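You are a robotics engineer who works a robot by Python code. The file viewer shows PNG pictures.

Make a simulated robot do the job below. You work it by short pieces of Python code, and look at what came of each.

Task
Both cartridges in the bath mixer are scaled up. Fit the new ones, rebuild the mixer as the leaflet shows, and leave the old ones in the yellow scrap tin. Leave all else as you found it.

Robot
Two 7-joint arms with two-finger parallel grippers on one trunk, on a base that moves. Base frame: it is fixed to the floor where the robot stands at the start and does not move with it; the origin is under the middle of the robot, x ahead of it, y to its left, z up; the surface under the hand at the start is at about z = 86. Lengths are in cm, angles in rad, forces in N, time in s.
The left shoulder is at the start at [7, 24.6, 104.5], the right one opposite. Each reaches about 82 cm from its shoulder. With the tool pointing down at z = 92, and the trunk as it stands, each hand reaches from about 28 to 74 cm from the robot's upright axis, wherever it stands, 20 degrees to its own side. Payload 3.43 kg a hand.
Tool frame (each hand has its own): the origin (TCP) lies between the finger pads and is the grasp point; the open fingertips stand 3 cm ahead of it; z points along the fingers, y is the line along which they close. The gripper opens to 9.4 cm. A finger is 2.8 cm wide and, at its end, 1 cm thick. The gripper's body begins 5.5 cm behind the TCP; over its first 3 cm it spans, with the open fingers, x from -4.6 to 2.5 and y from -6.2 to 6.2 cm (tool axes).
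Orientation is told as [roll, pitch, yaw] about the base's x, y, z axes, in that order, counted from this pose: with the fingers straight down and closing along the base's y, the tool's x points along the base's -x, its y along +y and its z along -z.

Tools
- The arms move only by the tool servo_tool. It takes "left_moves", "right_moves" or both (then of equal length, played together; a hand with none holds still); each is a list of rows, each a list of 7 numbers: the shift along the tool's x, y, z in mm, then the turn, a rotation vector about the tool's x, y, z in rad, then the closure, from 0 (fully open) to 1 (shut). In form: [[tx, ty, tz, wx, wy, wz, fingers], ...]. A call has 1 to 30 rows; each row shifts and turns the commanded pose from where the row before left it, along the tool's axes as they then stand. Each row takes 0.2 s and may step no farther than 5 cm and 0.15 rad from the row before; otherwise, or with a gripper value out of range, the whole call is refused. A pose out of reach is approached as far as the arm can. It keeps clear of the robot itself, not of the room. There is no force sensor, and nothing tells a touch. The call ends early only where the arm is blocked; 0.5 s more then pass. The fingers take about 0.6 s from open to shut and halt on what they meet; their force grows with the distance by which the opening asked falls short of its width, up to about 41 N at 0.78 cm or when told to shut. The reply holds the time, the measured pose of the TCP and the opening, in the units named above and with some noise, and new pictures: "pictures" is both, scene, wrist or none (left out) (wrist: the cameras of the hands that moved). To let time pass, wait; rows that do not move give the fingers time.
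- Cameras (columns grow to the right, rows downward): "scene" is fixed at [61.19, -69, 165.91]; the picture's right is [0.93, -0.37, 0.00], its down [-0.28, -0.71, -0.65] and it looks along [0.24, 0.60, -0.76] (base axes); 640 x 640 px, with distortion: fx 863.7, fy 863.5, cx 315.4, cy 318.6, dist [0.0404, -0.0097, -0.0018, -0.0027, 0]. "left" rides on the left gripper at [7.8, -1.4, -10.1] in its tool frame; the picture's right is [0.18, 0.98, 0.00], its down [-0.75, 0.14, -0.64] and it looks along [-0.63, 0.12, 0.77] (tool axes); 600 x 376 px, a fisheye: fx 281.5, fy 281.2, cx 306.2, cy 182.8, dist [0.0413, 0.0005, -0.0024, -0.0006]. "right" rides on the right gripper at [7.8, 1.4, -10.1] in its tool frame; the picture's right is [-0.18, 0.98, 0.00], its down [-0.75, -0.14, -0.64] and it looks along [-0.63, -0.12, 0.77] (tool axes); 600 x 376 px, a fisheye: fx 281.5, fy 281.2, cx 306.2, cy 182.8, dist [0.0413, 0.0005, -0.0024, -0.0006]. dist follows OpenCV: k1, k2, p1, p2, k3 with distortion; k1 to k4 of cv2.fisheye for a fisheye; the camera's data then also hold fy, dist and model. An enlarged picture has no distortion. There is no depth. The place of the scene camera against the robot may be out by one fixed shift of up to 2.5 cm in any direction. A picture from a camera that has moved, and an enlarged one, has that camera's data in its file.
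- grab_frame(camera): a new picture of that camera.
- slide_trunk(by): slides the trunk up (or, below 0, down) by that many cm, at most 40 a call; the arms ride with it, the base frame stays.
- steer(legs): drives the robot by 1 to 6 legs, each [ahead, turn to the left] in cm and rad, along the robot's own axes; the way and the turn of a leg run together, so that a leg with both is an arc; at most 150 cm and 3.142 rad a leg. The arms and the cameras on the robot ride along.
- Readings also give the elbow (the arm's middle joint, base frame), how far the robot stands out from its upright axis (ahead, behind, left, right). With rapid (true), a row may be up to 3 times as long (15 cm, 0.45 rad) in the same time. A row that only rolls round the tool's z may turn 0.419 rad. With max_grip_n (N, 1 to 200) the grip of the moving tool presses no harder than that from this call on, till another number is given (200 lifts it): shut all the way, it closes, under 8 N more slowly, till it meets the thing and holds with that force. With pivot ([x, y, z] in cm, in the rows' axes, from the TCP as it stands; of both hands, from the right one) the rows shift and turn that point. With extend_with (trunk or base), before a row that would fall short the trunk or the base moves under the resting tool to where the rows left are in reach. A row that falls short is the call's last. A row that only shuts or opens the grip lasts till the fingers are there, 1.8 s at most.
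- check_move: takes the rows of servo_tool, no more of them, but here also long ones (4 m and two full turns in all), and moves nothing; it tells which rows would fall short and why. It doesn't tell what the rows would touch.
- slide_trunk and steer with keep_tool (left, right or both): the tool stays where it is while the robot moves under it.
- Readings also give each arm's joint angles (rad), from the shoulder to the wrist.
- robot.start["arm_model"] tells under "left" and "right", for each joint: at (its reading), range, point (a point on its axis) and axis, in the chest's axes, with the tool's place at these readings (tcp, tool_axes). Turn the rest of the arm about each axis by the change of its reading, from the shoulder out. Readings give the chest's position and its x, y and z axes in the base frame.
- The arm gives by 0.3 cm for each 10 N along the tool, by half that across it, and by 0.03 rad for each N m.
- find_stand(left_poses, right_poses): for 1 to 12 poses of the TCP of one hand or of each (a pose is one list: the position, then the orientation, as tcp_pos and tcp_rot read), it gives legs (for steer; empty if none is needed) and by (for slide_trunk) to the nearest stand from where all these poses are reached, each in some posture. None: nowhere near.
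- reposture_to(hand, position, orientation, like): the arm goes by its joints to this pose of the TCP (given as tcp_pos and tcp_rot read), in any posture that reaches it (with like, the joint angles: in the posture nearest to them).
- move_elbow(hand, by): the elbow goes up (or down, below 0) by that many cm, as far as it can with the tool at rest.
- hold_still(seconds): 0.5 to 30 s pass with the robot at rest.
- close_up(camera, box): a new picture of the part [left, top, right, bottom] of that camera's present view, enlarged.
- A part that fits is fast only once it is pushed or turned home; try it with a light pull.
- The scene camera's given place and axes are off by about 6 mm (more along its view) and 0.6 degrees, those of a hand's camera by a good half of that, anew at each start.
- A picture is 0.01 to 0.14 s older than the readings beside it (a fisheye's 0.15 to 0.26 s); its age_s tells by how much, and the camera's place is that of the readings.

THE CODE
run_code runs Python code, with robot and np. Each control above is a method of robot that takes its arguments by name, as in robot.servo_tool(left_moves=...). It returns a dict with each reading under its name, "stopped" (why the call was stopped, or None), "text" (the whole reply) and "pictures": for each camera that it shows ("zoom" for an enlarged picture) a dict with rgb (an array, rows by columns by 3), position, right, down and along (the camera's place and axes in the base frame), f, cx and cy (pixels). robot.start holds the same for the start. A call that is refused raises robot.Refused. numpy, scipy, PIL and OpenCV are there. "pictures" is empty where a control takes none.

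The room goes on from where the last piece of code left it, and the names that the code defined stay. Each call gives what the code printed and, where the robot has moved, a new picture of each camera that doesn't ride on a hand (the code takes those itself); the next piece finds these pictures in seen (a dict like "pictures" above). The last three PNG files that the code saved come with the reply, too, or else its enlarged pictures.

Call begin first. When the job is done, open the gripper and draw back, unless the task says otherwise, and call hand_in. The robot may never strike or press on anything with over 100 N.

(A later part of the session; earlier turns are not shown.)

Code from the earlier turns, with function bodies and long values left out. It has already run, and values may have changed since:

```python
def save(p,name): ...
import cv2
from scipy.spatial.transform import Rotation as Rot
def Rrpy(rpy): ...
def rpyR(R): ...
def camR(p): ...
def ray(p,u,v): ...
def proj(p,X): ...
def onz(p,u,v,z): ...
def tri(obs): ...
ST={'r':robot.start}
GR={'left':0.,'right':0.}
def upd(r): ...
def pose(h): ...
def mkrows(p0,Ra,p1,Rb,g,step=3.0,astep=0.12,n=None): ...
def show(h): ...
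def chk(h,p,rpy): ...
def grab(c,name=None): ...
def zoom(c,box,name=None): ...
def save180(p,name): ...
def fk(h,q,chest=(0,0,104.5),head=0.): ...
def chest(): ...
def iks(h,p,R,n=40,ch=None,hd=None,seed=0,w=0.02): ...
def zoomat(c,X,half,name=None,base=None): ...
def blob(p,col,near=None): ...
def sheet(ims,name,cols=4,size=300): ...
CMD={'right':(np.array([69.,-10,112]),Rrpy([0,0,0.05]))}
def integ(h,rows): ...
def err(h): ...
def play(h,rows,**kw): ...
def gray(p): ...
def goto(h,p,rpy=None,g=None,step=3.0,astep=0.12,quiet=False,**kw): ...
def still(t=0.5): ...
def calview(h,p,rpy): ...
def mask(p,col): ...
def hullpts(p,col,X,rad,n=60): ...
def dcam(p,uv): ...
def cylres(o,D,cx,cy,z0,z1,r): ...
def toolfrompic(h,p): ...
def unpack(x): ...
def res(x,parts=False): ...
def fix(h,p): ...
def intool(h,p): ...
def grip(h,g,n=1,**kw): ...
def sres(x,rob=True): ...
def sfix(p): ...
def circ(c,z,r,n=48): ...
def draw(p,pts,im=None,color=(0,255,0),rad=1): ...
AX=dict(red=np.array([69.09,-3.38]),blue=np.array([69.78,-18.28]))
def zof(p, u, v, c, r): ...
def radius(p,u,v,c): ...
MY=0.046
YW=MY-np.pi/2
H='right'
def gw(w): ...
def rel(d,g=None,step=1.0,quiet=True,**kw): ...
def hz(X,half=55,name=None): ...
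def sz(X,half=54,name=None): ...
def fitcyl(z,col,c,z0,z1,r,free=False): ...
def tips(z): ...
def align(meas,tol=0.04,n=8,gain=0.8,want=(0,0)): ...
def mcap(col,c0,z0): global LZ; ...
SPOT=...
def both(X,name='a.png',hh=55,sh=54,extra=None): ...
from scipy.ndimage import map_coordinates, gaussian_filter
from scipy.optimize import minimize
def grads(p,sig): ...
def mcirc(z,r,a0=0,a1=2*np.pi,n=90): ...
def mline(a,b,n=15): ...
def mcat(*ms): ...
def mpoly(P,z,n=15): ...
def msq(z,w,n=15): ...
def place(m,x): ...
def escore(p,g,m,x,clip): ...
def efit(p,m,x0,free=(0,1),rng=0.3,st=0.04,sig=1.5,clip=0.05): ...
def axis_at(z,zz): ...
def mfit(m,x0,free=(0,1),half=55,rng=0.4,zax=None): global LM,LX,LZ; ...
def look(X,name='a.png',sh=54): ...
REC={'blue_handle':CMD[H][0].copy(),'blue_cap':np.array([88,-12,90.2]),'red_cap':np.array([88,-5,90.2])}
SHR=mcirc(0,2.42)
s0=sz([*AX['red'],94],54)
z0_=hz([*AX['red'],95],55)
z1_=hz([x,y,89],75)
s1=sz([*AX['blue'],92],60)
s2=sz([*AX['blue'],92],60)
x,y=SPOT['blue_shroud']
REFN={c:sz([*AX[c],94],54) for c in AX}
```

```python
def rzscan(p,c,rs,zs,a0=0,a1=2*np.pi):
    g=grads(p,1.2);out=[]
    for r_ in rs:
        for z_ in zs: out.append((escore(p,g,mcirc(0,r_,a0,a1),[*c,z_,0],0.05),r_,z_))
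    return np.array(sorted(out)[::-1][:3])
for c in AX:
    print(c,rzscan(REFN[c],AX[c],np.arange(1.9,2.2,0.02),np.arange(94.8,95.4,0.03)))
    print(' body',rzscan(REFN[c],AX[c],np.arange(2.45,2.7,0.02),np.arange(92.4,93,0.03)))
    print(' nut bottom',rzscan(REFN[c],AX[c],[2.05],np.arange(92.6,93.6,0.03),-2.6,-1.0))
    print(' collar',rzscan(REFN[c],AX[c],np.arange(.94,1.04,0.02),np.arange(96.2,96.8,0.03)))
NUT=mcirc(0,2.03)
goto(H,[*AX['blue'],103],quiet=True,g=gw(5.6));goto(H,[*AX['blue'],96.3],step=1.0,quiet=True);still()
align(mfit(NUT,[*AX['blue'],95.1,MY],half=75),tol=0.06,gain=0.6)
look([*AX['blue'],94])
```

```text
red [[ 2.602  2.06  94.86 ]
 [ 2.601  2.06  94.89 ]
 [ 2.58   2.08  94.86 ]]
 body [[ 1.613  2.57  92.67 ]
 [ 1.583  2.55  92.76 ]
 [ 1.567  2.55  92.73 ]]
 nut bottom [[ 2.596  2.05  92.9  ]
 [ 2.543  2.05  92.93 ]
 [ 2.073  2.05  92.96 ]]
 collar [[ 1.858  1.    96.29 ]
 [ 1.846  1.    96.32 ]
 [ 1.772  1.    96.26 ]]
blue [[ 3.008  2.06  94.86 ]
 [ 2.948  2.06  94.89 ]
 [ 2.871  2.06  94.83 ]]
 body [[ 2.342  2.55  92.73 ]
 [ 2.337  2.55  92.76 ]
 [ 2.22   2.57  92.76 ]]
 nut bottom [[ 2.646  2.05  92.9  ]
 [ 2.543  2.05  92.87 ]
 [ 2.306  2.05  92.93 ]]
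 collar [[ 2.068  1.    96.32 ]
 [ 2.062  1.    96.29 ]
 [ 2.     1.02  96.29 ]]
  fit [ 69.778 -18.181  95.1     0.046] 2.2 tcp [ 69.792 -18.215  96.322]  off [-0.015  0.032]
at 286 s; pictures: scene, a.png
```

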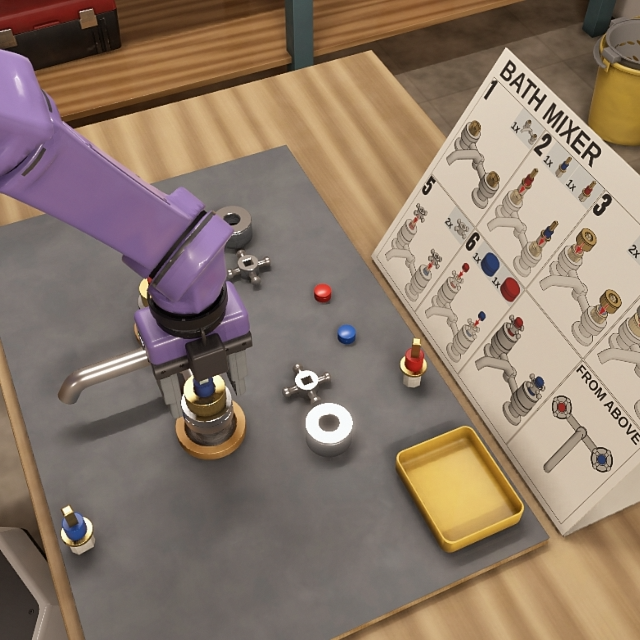

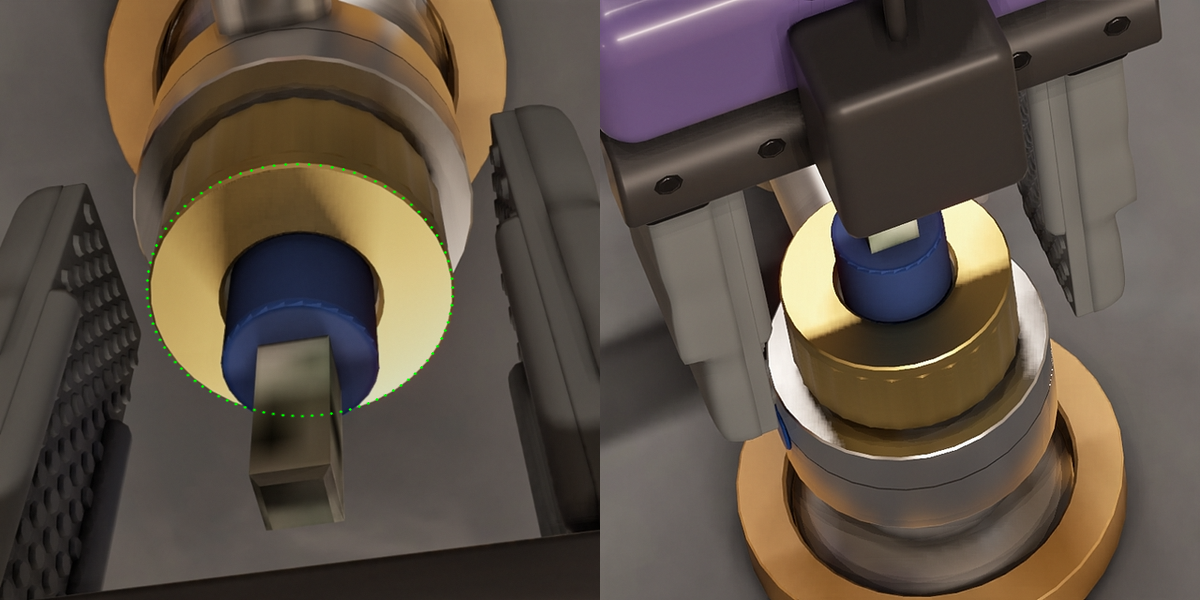

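```python
NUT=mcirc(0,2.06)
align(mfit(NUT,[*AX['blue'],94.92,MY],half=75),tol=0.06,gain=0.6)
print(grip(H,1.0,max_grip_n=200)); still(); s1=sz([*AX['blue'],92],54); z1=hz([*AX['blue'],94],70)
def spin(a,dz=0,step=0.2,g=None):
    n=int(np.ceil(abs(a)/step)); return play(H,[[0,0,-dz*10/n,0,0,-a/n,GR[H] if g is None else g]]*n)
spin(0.5,step=0.1);still();show(H);print(err(H))
s2=sz([*AX['blue'],92],54); z2=hz([*AX['blue'],94],70)
sheet([z1['rgb'],s1['rgb'],z2['rgb'],s2['rgb']],'a.png',2,600)
```

```text
fit [ 69.758 -18.302  94.92    0.046] 2.19 tcp [ 69.792 -18.215  96.322]  off [-0.036 -0.09 ]
  fit [ 69.834 -18.18   94.92    0.046] 1.66 tcp [ 69.85  -18.194  96.131]  off [-0.018  0.012]
4.12
right [69.66, -18.08, 96.28] [0.0, 0.0, -1.023] w 4.12 q [2.641, 0.539, -0.084, 2.08, -0.606, -0.712, 1.892] elb [52.26, -30.07, 141.43]
[-0.098  0.254 -0.02   0.     0.     0.002]
at 291 s; pictures: scene, a.png
```

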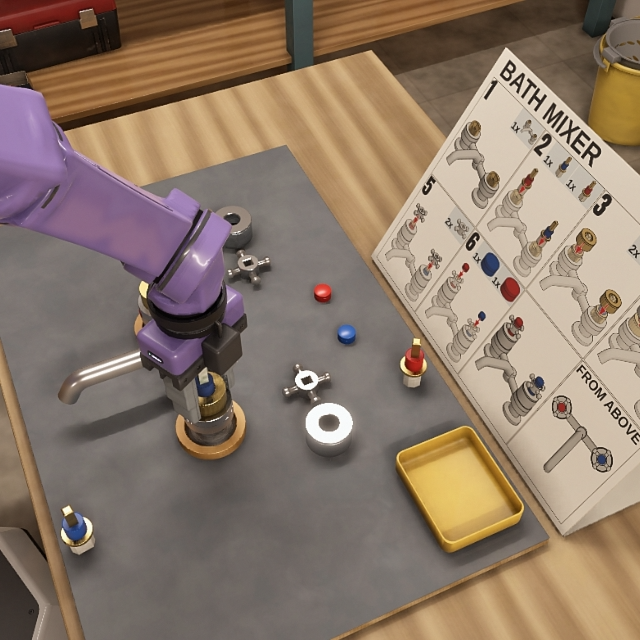

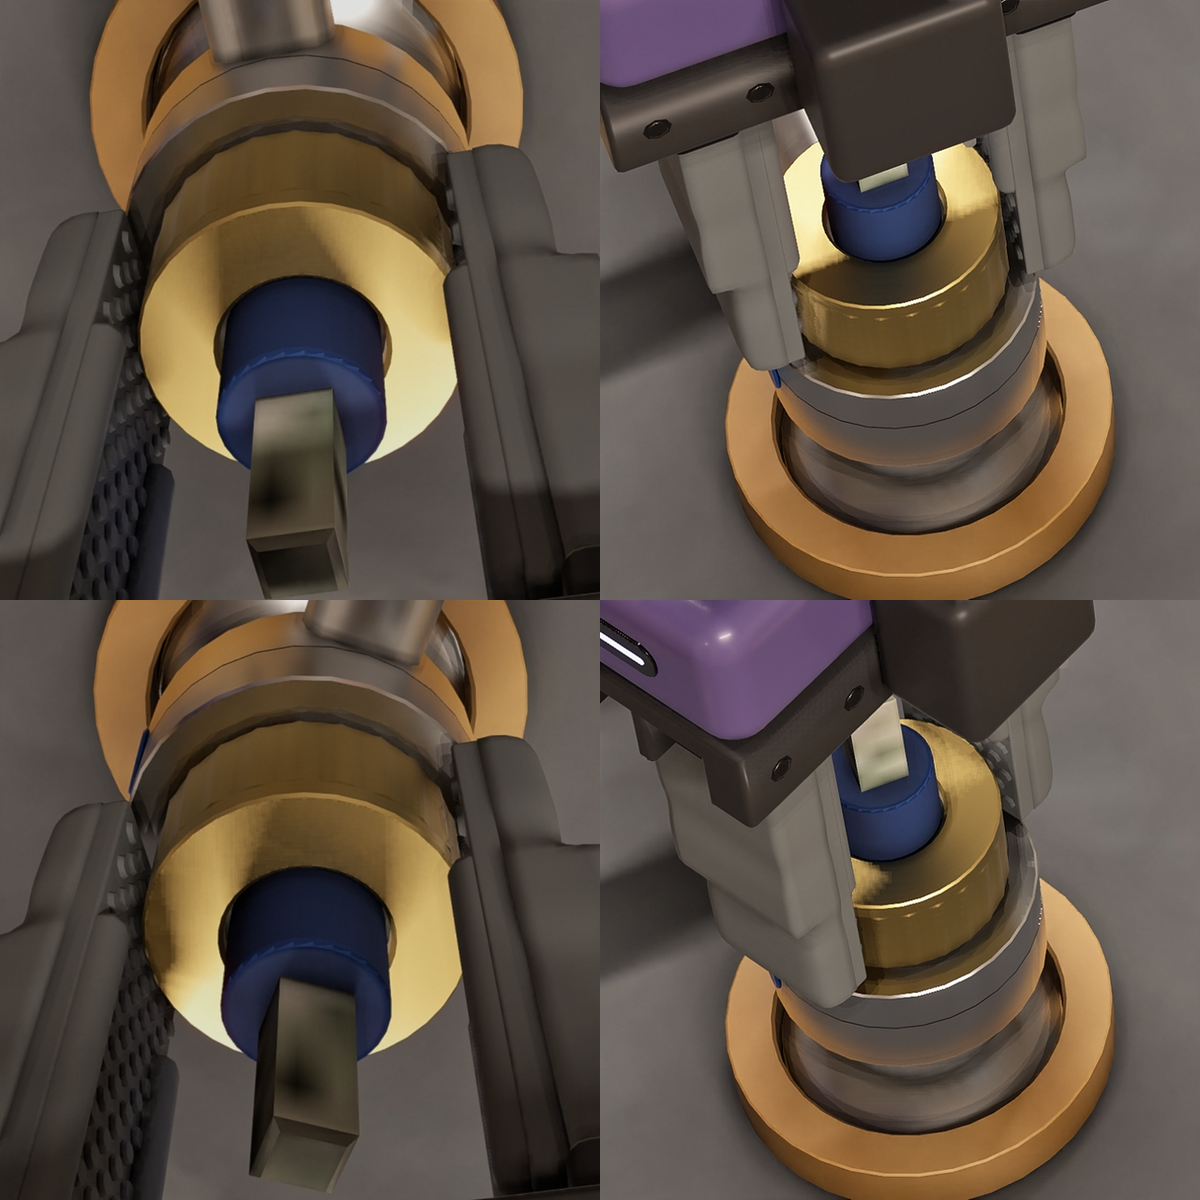

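```python
def nutz(col,zs=np.arange(94.7,96.6,0.02)):
    s_=sz([*AX[col],94],54)
    g=grads(s_,1.2)
    sc=[escore(s_,g,mcat(mcirc(0,2.06,-2.7,-0.8,40),mcirc(-1.96,2.05,-2.5,-1.0,40),mcirc(0,1.1,-2.6,-0.9,20)),[*AX[col],z_,0],0.05) for z_ in zs]
    return round(float(zs[int(np.argmax(sc))]),2),round(max(sc),2),s_
spin(np.pi-0.5,dz=0.1);still();show(H);print(err(H))
grip(H,gw(5.6));spin(-np.pi,step=0.4);still();show(H)
zn,q,s_=nutz('blue');print(zn,q)
sheet([REFN['blue']['rgb'],s_['rgb']],'a.png',2,640)
```

```text
right [69.87, -18.53, 96.35] [0.001, 0.002, 1.621] w 4.12 q [2.573, 1.122, 0.244, 2.075, -1.042, -1.272, -0.269] elb [51.34, -41.78, 130.65]
[ 0.112 -0.196 -0.05  -0.002  0.001  0.004]
right [69.82, -18.36, 96.4] [0.004, -0.002, -1.523] w 5.64 q [2.641, 0.436, -0.129, 2.082, -0.452, -0.648, 2.246] elb [51.83, -27.25, 142.58]
94.96 2.41
at 298 s; pictures: scene, a.png
```

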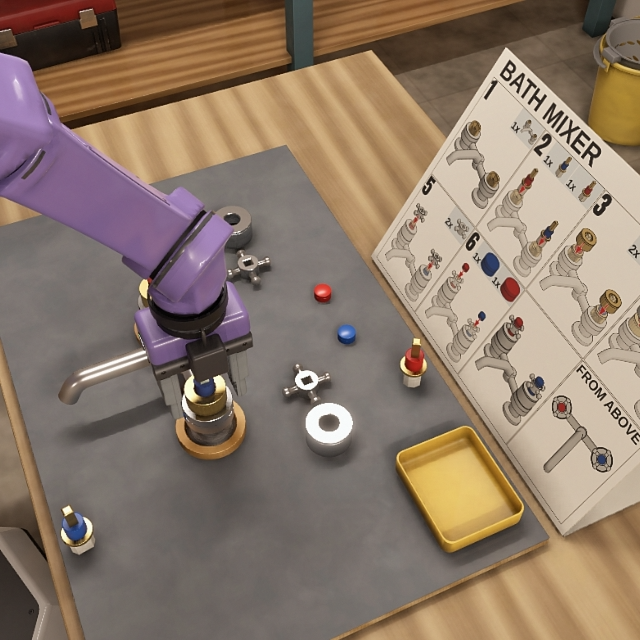

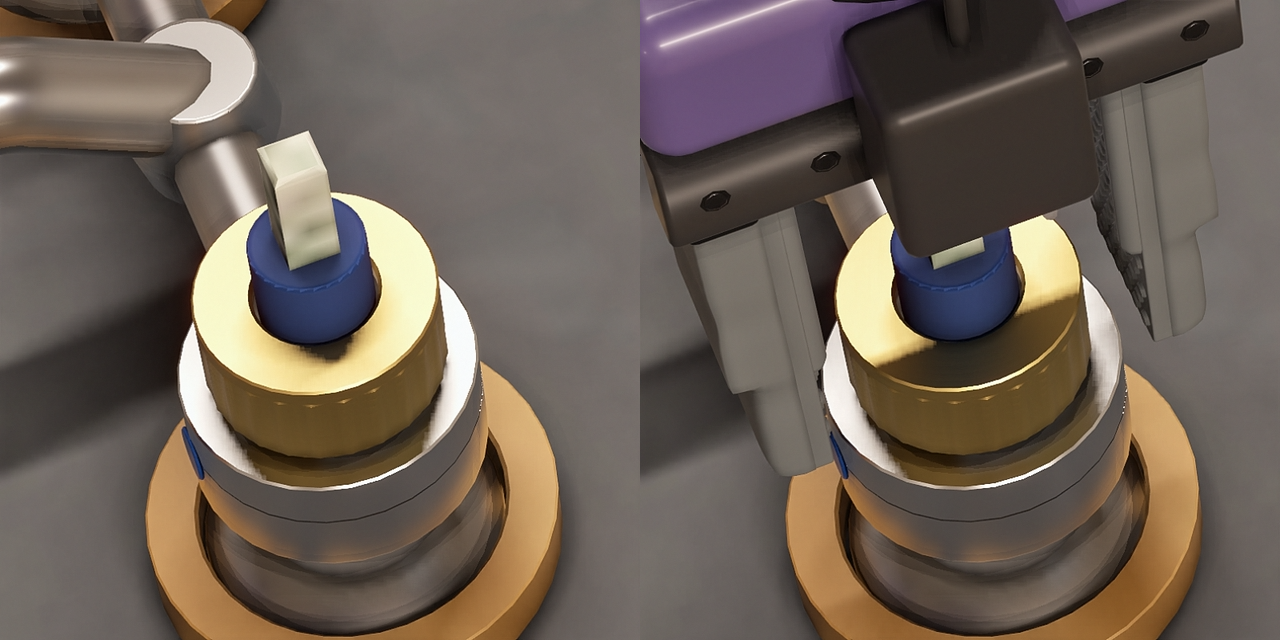

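```python
SAX={c:AX[c].copy() for c in AX}
BODY=mcat(mcirc(92.74,2.555,-3.0,-0.5,70),mcirc(91.74,2.575,-2.6,-1.7,20))
def nutz(col,zs=np.arange(94.7,96.8,0.01),s_=None):
    s_=sz([*AX[col],94],54) if s_ is None else s_
    xb,qb=efit(s_,mcirc(92.74,2.555,-3.2,-0.3,70),[*AX[col],0,0],rng=0.2)
    g=grads(s_,1.2)
    sc=[escore(s_,g,mcat(mcirc(0,2.06,-2.7,-0.8,40),mcirc(-1.96,2.05,-2.5,-1.0,40),mcirc(0,1.1,-2.6,-0.9,20)),[*xb[:2],z_,0],0.05) for z_ in zs]
    print('  body',xb[:2],qb,'nut top',round(float(zs[int(np.argmax(sc))]),2),round(max(sc),2))
    return float(zs[int(np.argmax(sc))]),xb[:2],s_
for c in AX: nutz(c,s_=REFN[c])
ims=[]
nutz('blue')
for k in range(3):
    grip(H,1.0);spin(np.pi,dz=0.1,step=0.25);print(err(H),ST['r']['right_gripper_width'])
    grip(H,gw(5.6));spin(-np.pi,step=0.4);still()
    ims.append(nutz('blue')[2]['rgb'])
sheet(ims,'a.png',3,560)
```

```text
body [69.127 -3.45 ] 2.42 nut top 94.93 2.89
  body [ 69.782 -18.269] 3.12 nut top 94.83 2.96
  body [ 69.852 -18.351] 3.06 nut top 95.0 2.67
[ 0.122  0.124 -0.03  -0.     0.001  0.001] 4.12
  body [ 69.852 -18.351] 3.05 nut top 95.07 2.7
[ 0.042  0.104 -0.    -0.001 -0.003  0.003] 4.11
  body [ 69.803 -18.281] 3.06 nut top 95.04 2.72
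[ 0.032 -0.136  0.07  -0.002 -0.003  0.006] 4.12
  body [ 69.853 -18.361] 3.05 nut top 95.23 2.68
at 320 s; pictures: scene, a.png
```

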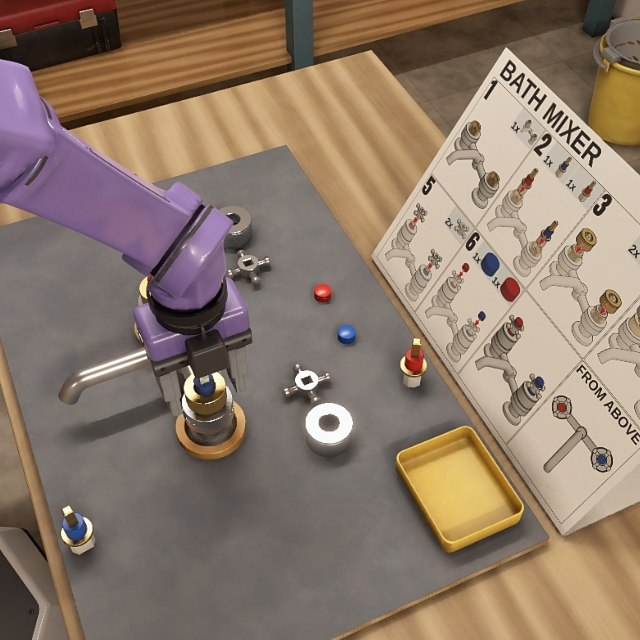

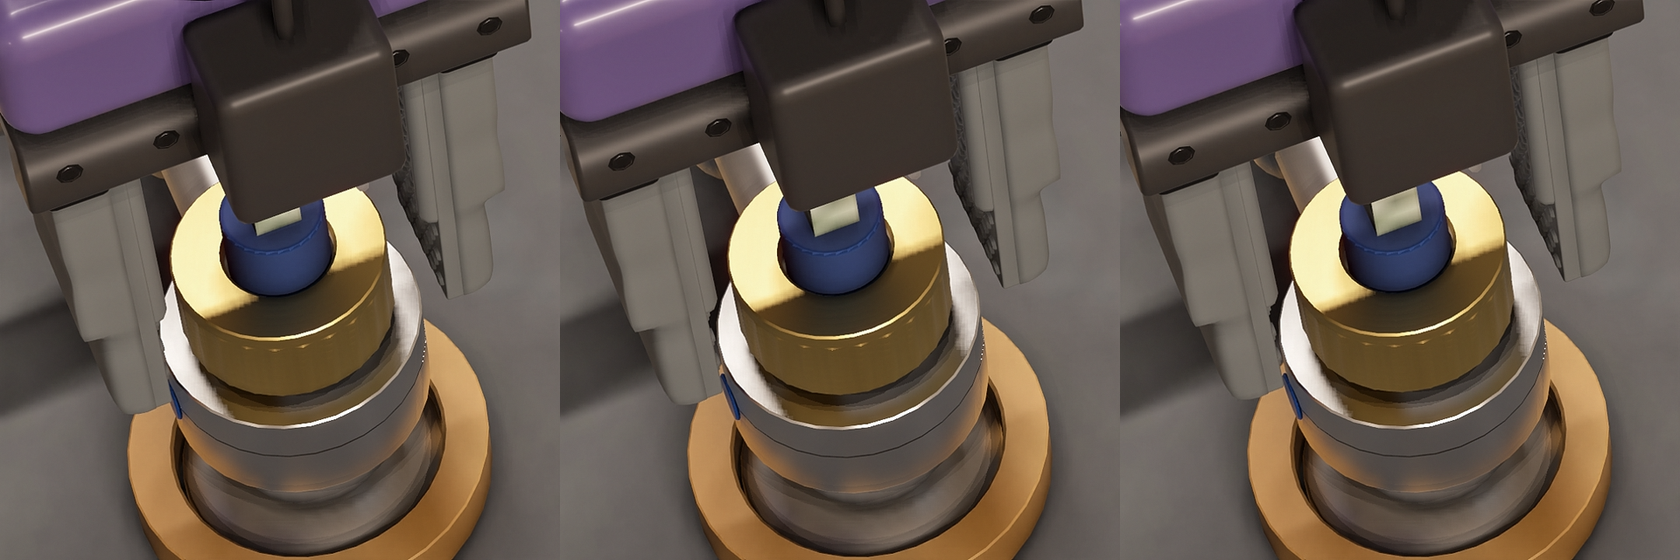

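```python
def prof(p,c,r,zs,a0,a1,n=40):
    g=cv2.cvtColor(np.asarray(p['rgb']).astype(np.uint8),cv2.COLOR_RGB2GRAY).astype(float);g=np.log(g+10)
    a=np.linspace(a0,a1,n);P=np.stack([np.c_[c[0]+r*np.cos(a),c[1]+r*np.sin(a),np.full(n,z_)] for z_ in zs]).reshape(-1,3)
    uv=proj(p,P);return map_coordinates(g,[uv[:,1],uv[:,0]],order=1).reshape(len(zs),n)
def groove(p,c):
    best=[];g=cv2.cvtColor(np.asarray(p['rgb']).astype(np.uint8),cv2.COLOR_RGB2GRAY).astype(float);g=np.log(g+10)
    d=np.clip(gaussian_filter(g,2.5)-gaussian_filter(g,0.6),0,0.15);m=mcirc(91.74,2.575,-2.7,-0.5,90)[0]
    def f(v): uv=proj(p,m+[v[0],v[1],0]);return -map_coordinates(d,[uv[:,1],uv[:,0]],order=1).mean()
    v=min([(f(c+[dx,dy]),tuple(c+[dx,dy])) for dx in np.arange(-.25,.25,.02) for dy in np.arange(-.25,.25,.015)])[1]
    v=np.array(v);s=minimize(f,v,method='Nelder-Mead',options=dict(initial_simplex=np.vstack([v,v+np.eye(2)*0.01]),xatol=1e-3));return s.x,-s.fun
def nutz(col,zs=np.arange(94.6,96.8,0.01),s_=None):
    s_=sz([*AX[col],94],54) if s_ is None else s_
    xb,qb=groove(s_,AX[col]);g=grads(s_,1.2)
    sc=[escore(s_,g,mcat(mcirc(0,2.06,-2.7,-0.8,40),mcirc(-1.96,2.05,-2.5,-1.0,40),mcirc(0,1.1,-2.6,-0.9,20)),[*xb[:2],z_,0],0.05) for z_ in zs]
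    print('  body',xb[:2],round(qb,3),'nut top',round(float(zs[int(np.argmax(sc))]),2),round(max(sc),2))
    return float(zs[int(np.argmax(sc))]),xb[:2],s_
for c in AX: nutz(c,s_=REFN[c])
nutz('blue');ims=[]
for k in range(3):
    grip(H,1.0);spin(np.pi,dz=0.06,step=0.25);print(err(H),ST['r']['right_gripper_width'])
    grip(H,gw(5.6));spin(-np.pi,step=0.4);still()
    zn,xb,s_=nutz('blue');ims.append(draw(s_,np.r_[circ(xb,91.74,2.575),circ(xb,zn,2.06)]))
sheet(ims,'a.png',3,560)
```

```text
body [69.109 -3.418] 0.139 nut top 94.9 2.9
  body [ 69.774 -18.316] 0.139 nut top 94.9 2.95
  body [ 69.843 -18.327] 0.139 nut top 95.18 2.77
[ 0.092 -0.086  0.2    0.     0.     0.005] 4.12
  body [ 69.843 -18.326] 0.139 nut top 95.25 2.71
[ 0.122 -0.096 -0.11   0.    -0.004  0.006] 4.13
  body [ 69.845 -18.326] 0.139 nut top 95.33 2.72
[ 0.042 -0.076 -0.18  -0.004 -0.001  0.004] 4.14
  body [ 69.838 -18.324] 0.14 nut top 95.36 2.78
at 343 s; pictures: scene, a.png
```

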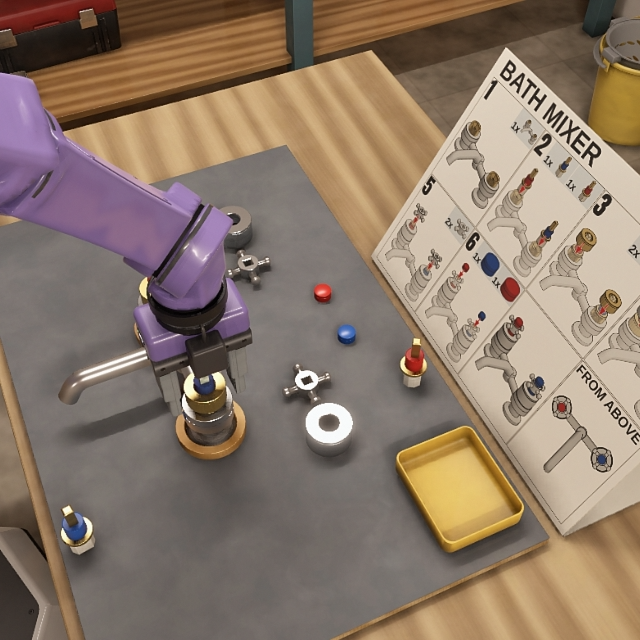

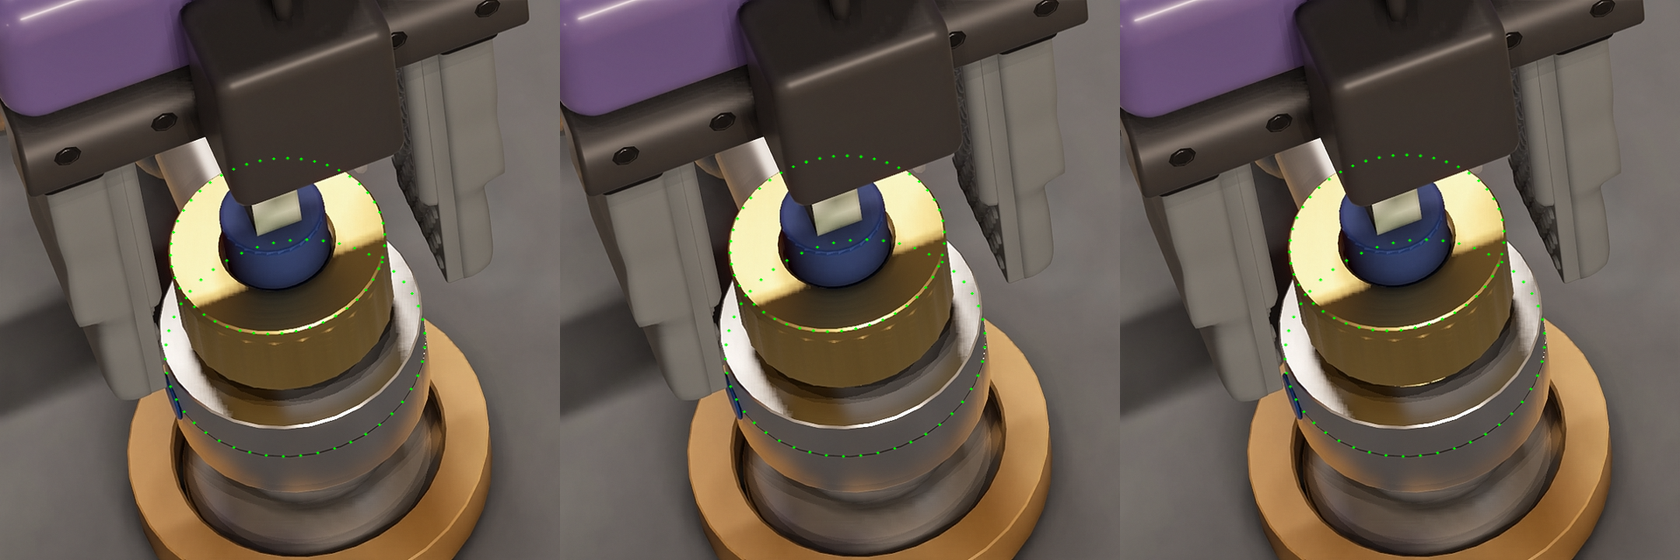

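```python
grip(H,1.0);rel([0,0,0.5],step=0.1);still();print(err(H))
zn,xb,s_=nutz('blue');save(s_,'a.png')
```

```text
[ 0.082  0.064  0.02  -0.003  0.003  0.009]
  body [ 69.838 -18.325] 0.14 nut top 95.95 2.54
at 346 s; pictures: scene, a.png
```

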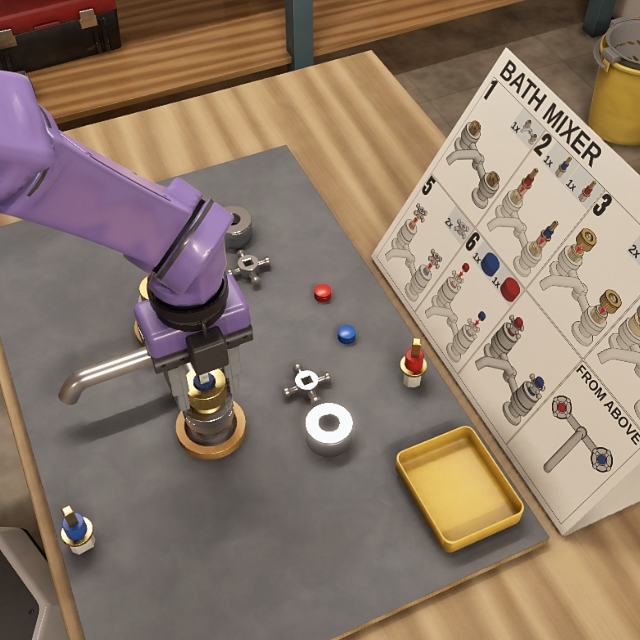

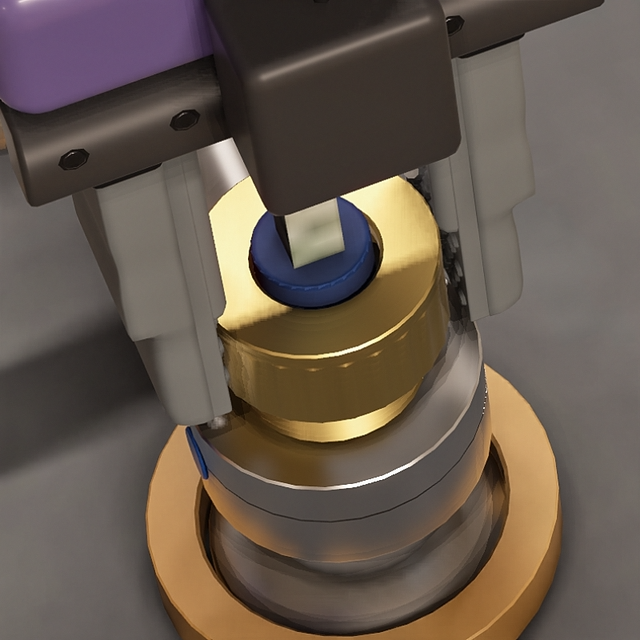

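```python
print(CMD[H][0])
rel([0,0,2.6],step=0.26);still();s0=sz([*AX['blue'],95],54)
rel([0,0,4.2],step=0.6);still();s1=sz([*AX['blue'],95],54)
x,y=SPOT['blue_nut']
goto(H,[x,y,104.5],quiet=True);goto(H,[x,y,93],quiet=True);goto(H,[x,y,90.45],step=0.5);still()
z1_=hz([x,y,89],75)
grip(H,gw(4.7));grip(H,gw(5.6));still();print(mfit(NUT,[x,y,89.15,MY],half=75)());REC['blue_nut']=CMD[H][0].copy()
sheet([s0['rgb'],s1['rgb'],z1_['rgb'],draw(LZ,place(LM,LX)[0])],'a.png',2,600)
```

```text
[ 69.758 -18.334  97.38 ]
right [81.05, -10.76, 90.61] [-0.002, -0.003, -1.516] w 4.11 q [2.136, 0.387, 0.182, 1.487, -0.339, -0.843, 2.295] elb [59.94, -22.07, 133.09]
   err [ 0.05   0.04   0.16  -0.003  0.002  0.009]
  fit [ 80.98  -10.738  89.15    0.046] 3.12 tcp [ 80.996 -10.676  90.395][-0.014 -0.062]
at 358 s; pictures: scene, a.png
```

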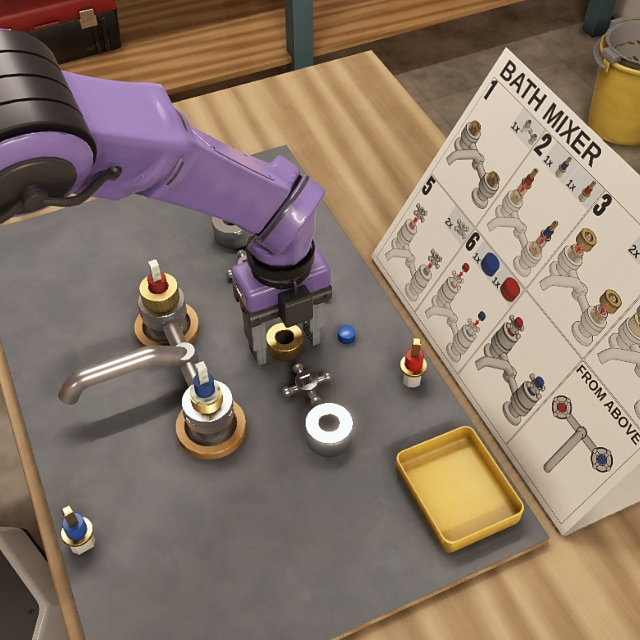

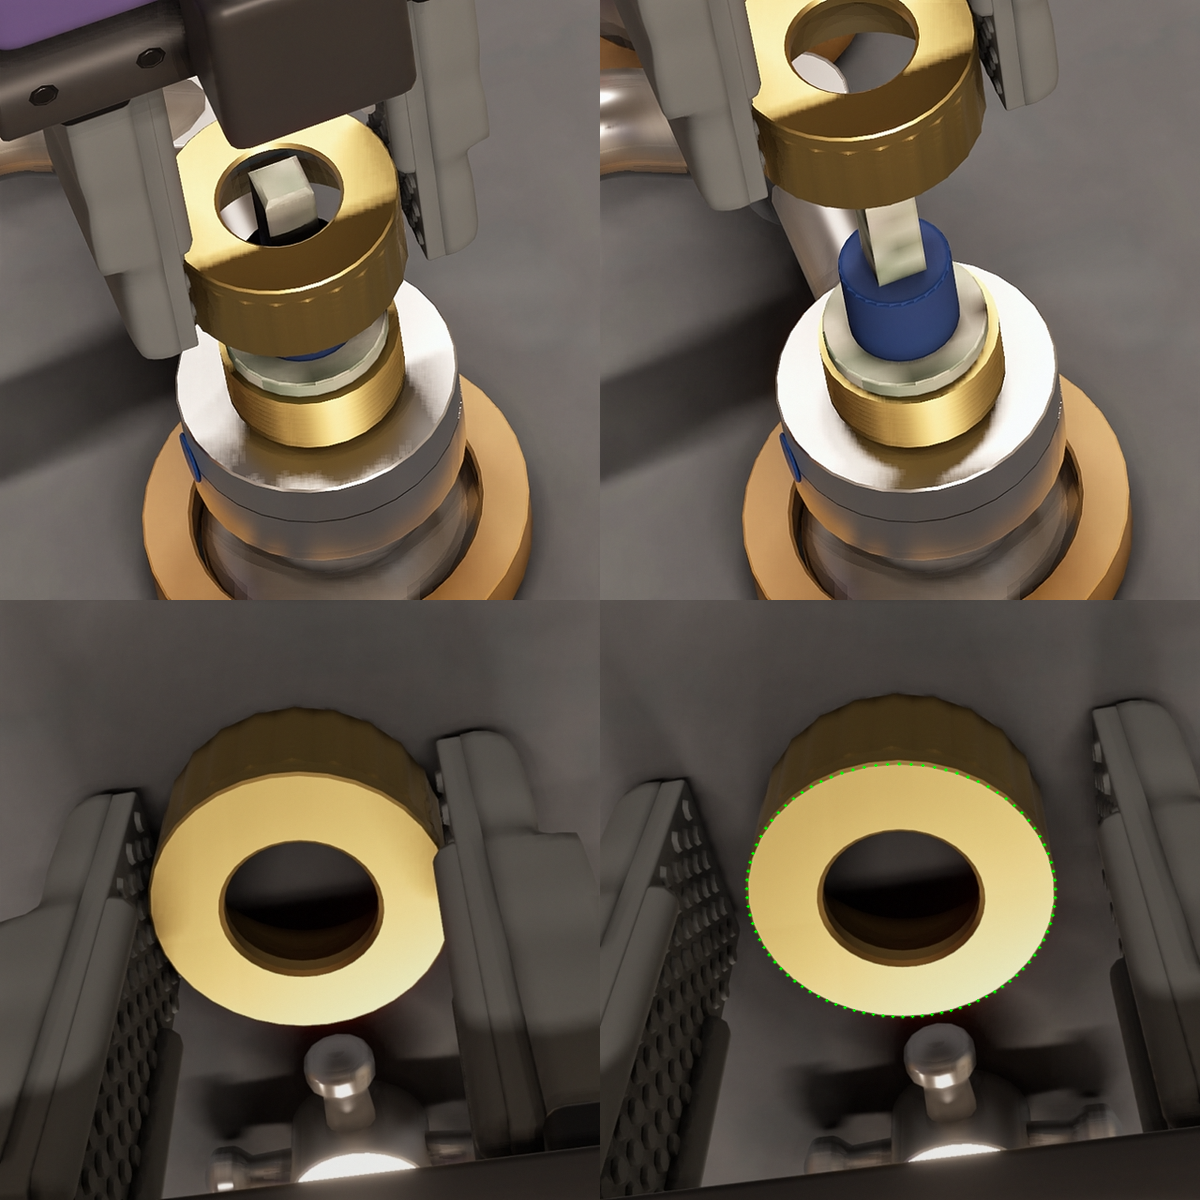

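```python
CMD[H]=(CMD[H][0]+[0,0.06,0.1],Rot.from_euler('z',0.007).as_matrix()@CMD[H][1])
rel([0,0,4],step=1.5);goto(H,[81,-8,104],[0,0,YW],quiet=True)
goto(H,[*AX['red'],103],quiet=True);goto(H,[*AX['red'],96.3],step=1.0,quiet=True);still()
align(mfit(NUT,[*AX['red'],94.92,MY],half=75),tol=0.06,gain=0.6)
nutz('red')
print(grip(H,1.0));still();print(err(H))
for k in range(8):
    spin(0.012);print(err(H)[3:])
spin(np.pi-0.096,dz=0.075,step=0.2);print(err(H))
grip(H,gw(5.6));spin(-np.pi,step=0.4);still()
zn,xb,s_=nutz('red');save(s_,'a.png')
```

```text
fit [69.078 -3.281 94.92   0.046] 2.18 tcp [69.07  -3.337 95.976]  off [0.008 0.055]
  body [69.115 -3.43 ] 0.139 nut top 94.88 2.52
4.14
[-0.05   0.01  -0.33   0.002  0.001 -0.001]
[ 0.001  0.003 -0.01 ]
[-0.     0.003 -0.009]
[-0.     0.003 -0.006]
[ 0.001  0.002 -0.002]
[-0.002  0.002 -0.002]
[-0.002  0.002 -0.003]
[-0.001  0.001 -0.009]
[-0.001  0.001 -0.008]
[ 0.15   0.08  -0.385  0.002 -0.001  0.004]
  body [69.165 -3.425] 0.137 nut top 94.96 2.54
at 379 s; pictures: scene, a.png
```

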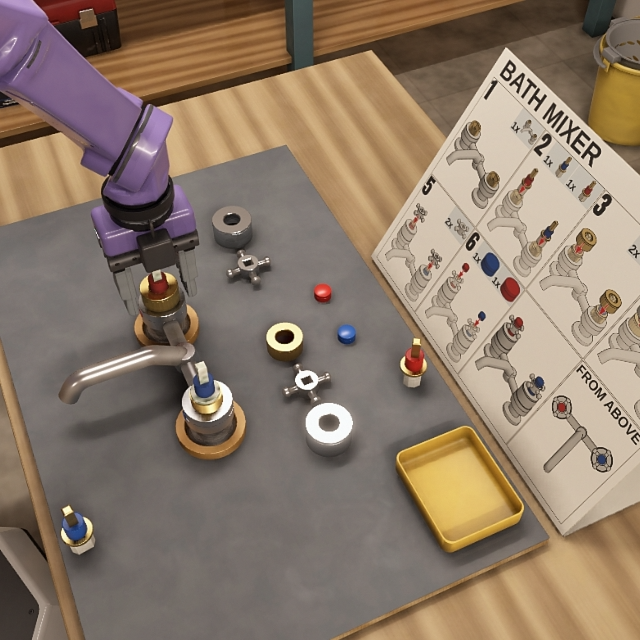

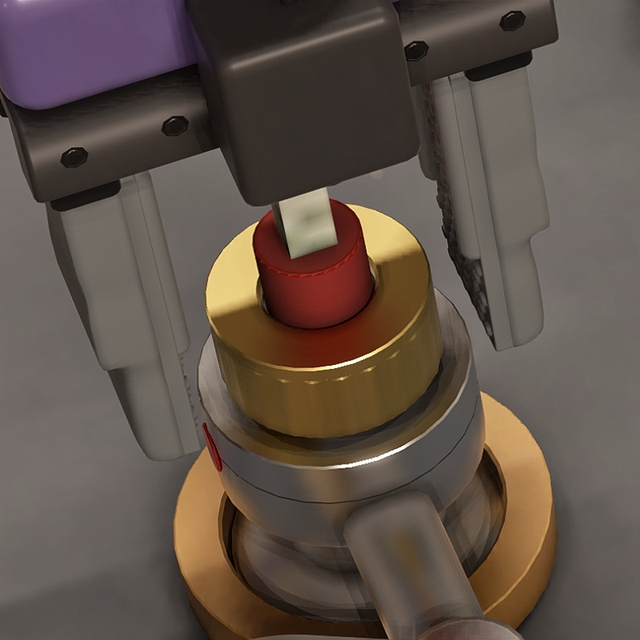

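```python
rel([0,0,0.2])
for k in range(6):
    grip(H,1.0);spin(np.pi,dz=0.075,step=0.25);print(err(H),ST['r']['right_gripper_width'])
    grip(H,gw(5.6));spin(-np.pi,step=0.4);still()
    nutz('red')
grip(H,1.0);rel([0,0,0.5],step=0.1);still();print(err(H),CMD[H][0])
zn,xb,s_=nutz('red');save(s_,'a.png')
```

```text
[ 0.07   0.01  -0.27  -0.001 -0.006  0.004] 4.13
  body [69.176 -3.425] 0.137 nut top 95.03 2.57
[ 0.01  -0.03  -0.185 -0.001 -0.004  0.003] 4.14
  body [69.175 -3.425] 0.138 nut top 95.11 2.58
[ 0.08   0.04  -0.18   0.    -0.004  0.003] 4.13
  body [69.176 -3.423] 0.138 nut top 95.18 2.64
[ 0.06   0.13  -0.105  0.003 -0.001  0.003] 4.13
  body [69.177 -3.422] 0.137 nut top 95.24 2.67
[ 0.09  -0.09  -0.16   0.     0.     0.009] 4.13
  body [69.182 -3.422] 0.138 nut top 95.33 2.62
[ 0.06   0.15  -0.075 -0.005  0.001  0.009] 4.14
  body [69.175 -3.42 ] 0.137 nut top 95.35 2.53
[ 0.05   0.16  -0.055  0.003  0.     0.005] [69.09  -3.38  97.525]
  body [69.175 -3.42 ] 0.138 nut top 95.82 2.45
at 427 s; pictures: scene, a.png
```

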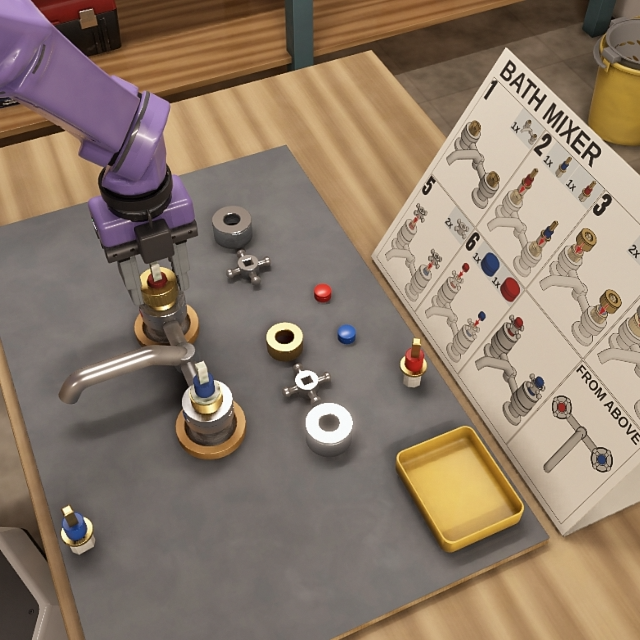

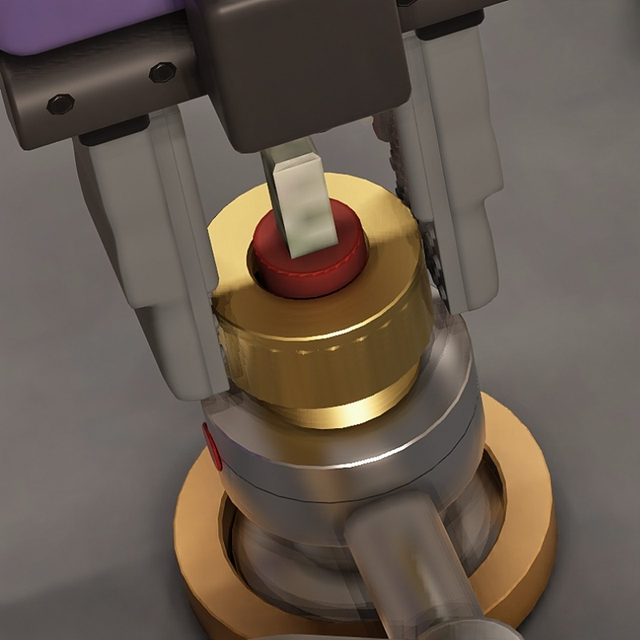

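```python
rel([0,0,2.6],step=0.26);rel([0,0,4.2],step=0.6)
x,y=SPOT['red_nut']
goto(H,[x,y,104.5],quiet=True);goto(H,[x,y,93],quiet=True);goto(H,[x,y,90.7],step=0.5);still()
grip(H,gw(4.7));grip(H,gw(5.6));still();print(mfit(NUT,[x,y,89.15,MY],half=75)());REC['red_nut']=CMD[H][0].copy()
CMD[H]=(CMD[H][0],Rot.from_euler('z',0.005).as_matrix()@CMD[H][1])
rel([0,0,4],step=1.5);goto(H,[81,-5,104],[0,0,YW],quiet=True,g=gw(4.0));still()
REFC={c:sz([*AX[c],94],54) for c in AX}
AX=dict(red=np.array([69.15,-3.38]),blue=np.array([69.83,-18.30]))
goto(H,[*AX['red'],104],quiet=True);goto(H,[*AX['red'],99.6],step=1.0,quiet=True);still()
CART=mcat(mcirc(0,1.0),mcirc(-1.73,1.45,0.2,2.9,45))
align(mfit(CART,[*AX['red'],96.33,MY],half=55),tol=0.06,gain=0.6)
sheet([REFC['red']['rgb'],REFC['blue']['rgb'],draw(LZ,place(LM,LX)[0]),sz([*AX['red'],96])['rgb']],'a.png',2,600)
```

```text
right [80.97, -4.48, 90.87] [0.0, 0.003, -1.52] w 4.13 q [2.059, 0.314, 0.311, 1.398, -0.37, -0.915, 2.447] elb [60.67, -19.69, 131.6]
   err [-0.03   0.12   0.17   0.003  0.     0.005]
  fit [80.969 -4.499 89.15   0.046] 3.3 tcp [81.021 -4.435 90.634][-0.049 -0.068]
  fit [69.118 -3.276 96.33   0.046] 1.71 tcp [69.302 -3.271 99.502]  off [-0.184 -0.016]
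  fit [69.041 -3.325 96.33   0.046] 1.8 tcp [69.017 -3.341 99.528]  off [0.029 0.01 ]
at 445 s; pictures: scene, a.png
```

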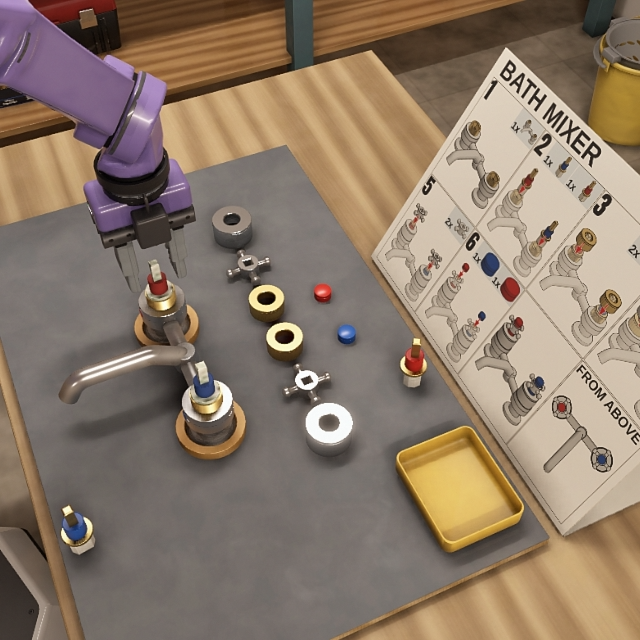

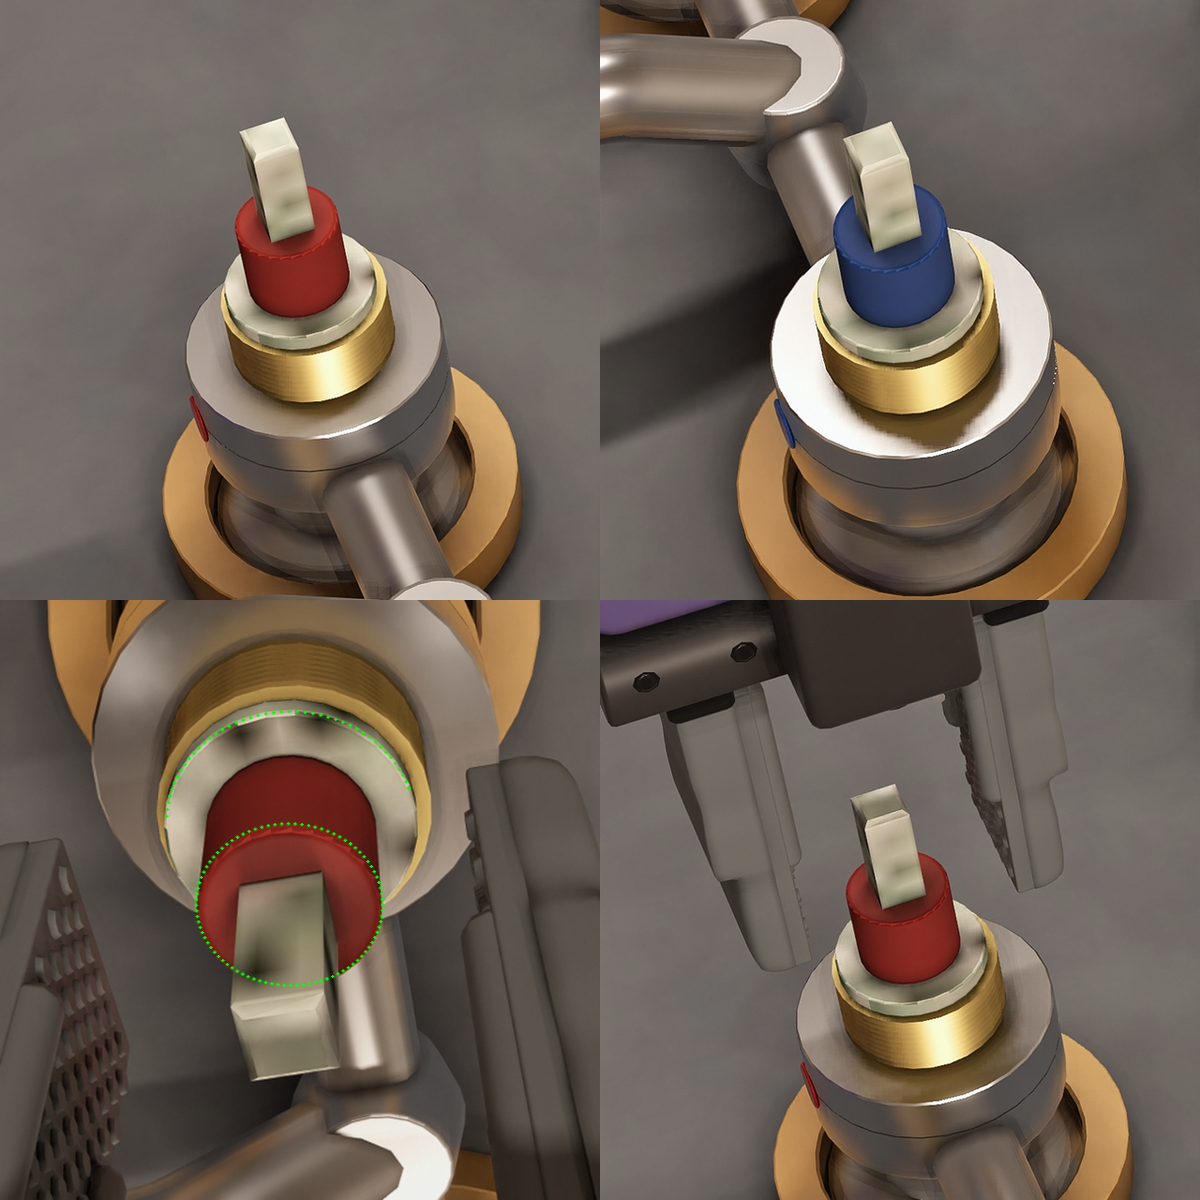

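```python
print(grip(H,1.0)); still(); s1=sz([*AX['red'],93],54); z1=hz([*AX['red'],95],55); show(H)
rel([0,0,0.8],step=0.16);still();print(err(H))
s2=sz([*AX['red'],93],54); z2=hz([*AX['red'],95],55)
sheet([z1['rgb'],s1['rgb'],z2['rgb'],s2['rgb']],'a.png',2,600)
```

```text
0.79
right [69.04, -3.15, 99.47] [-0.001, 0.003, -1.52] w 0.79 q [2.524, 0.283, 0.278, 1.962, -0.394, -0.829, 2.651] elb [53.42, -21.17, 141.92]
[-0.02   0.12  -0.01   0.003  0.     0.005]
at 448 s; pictures: scene, a.png
```

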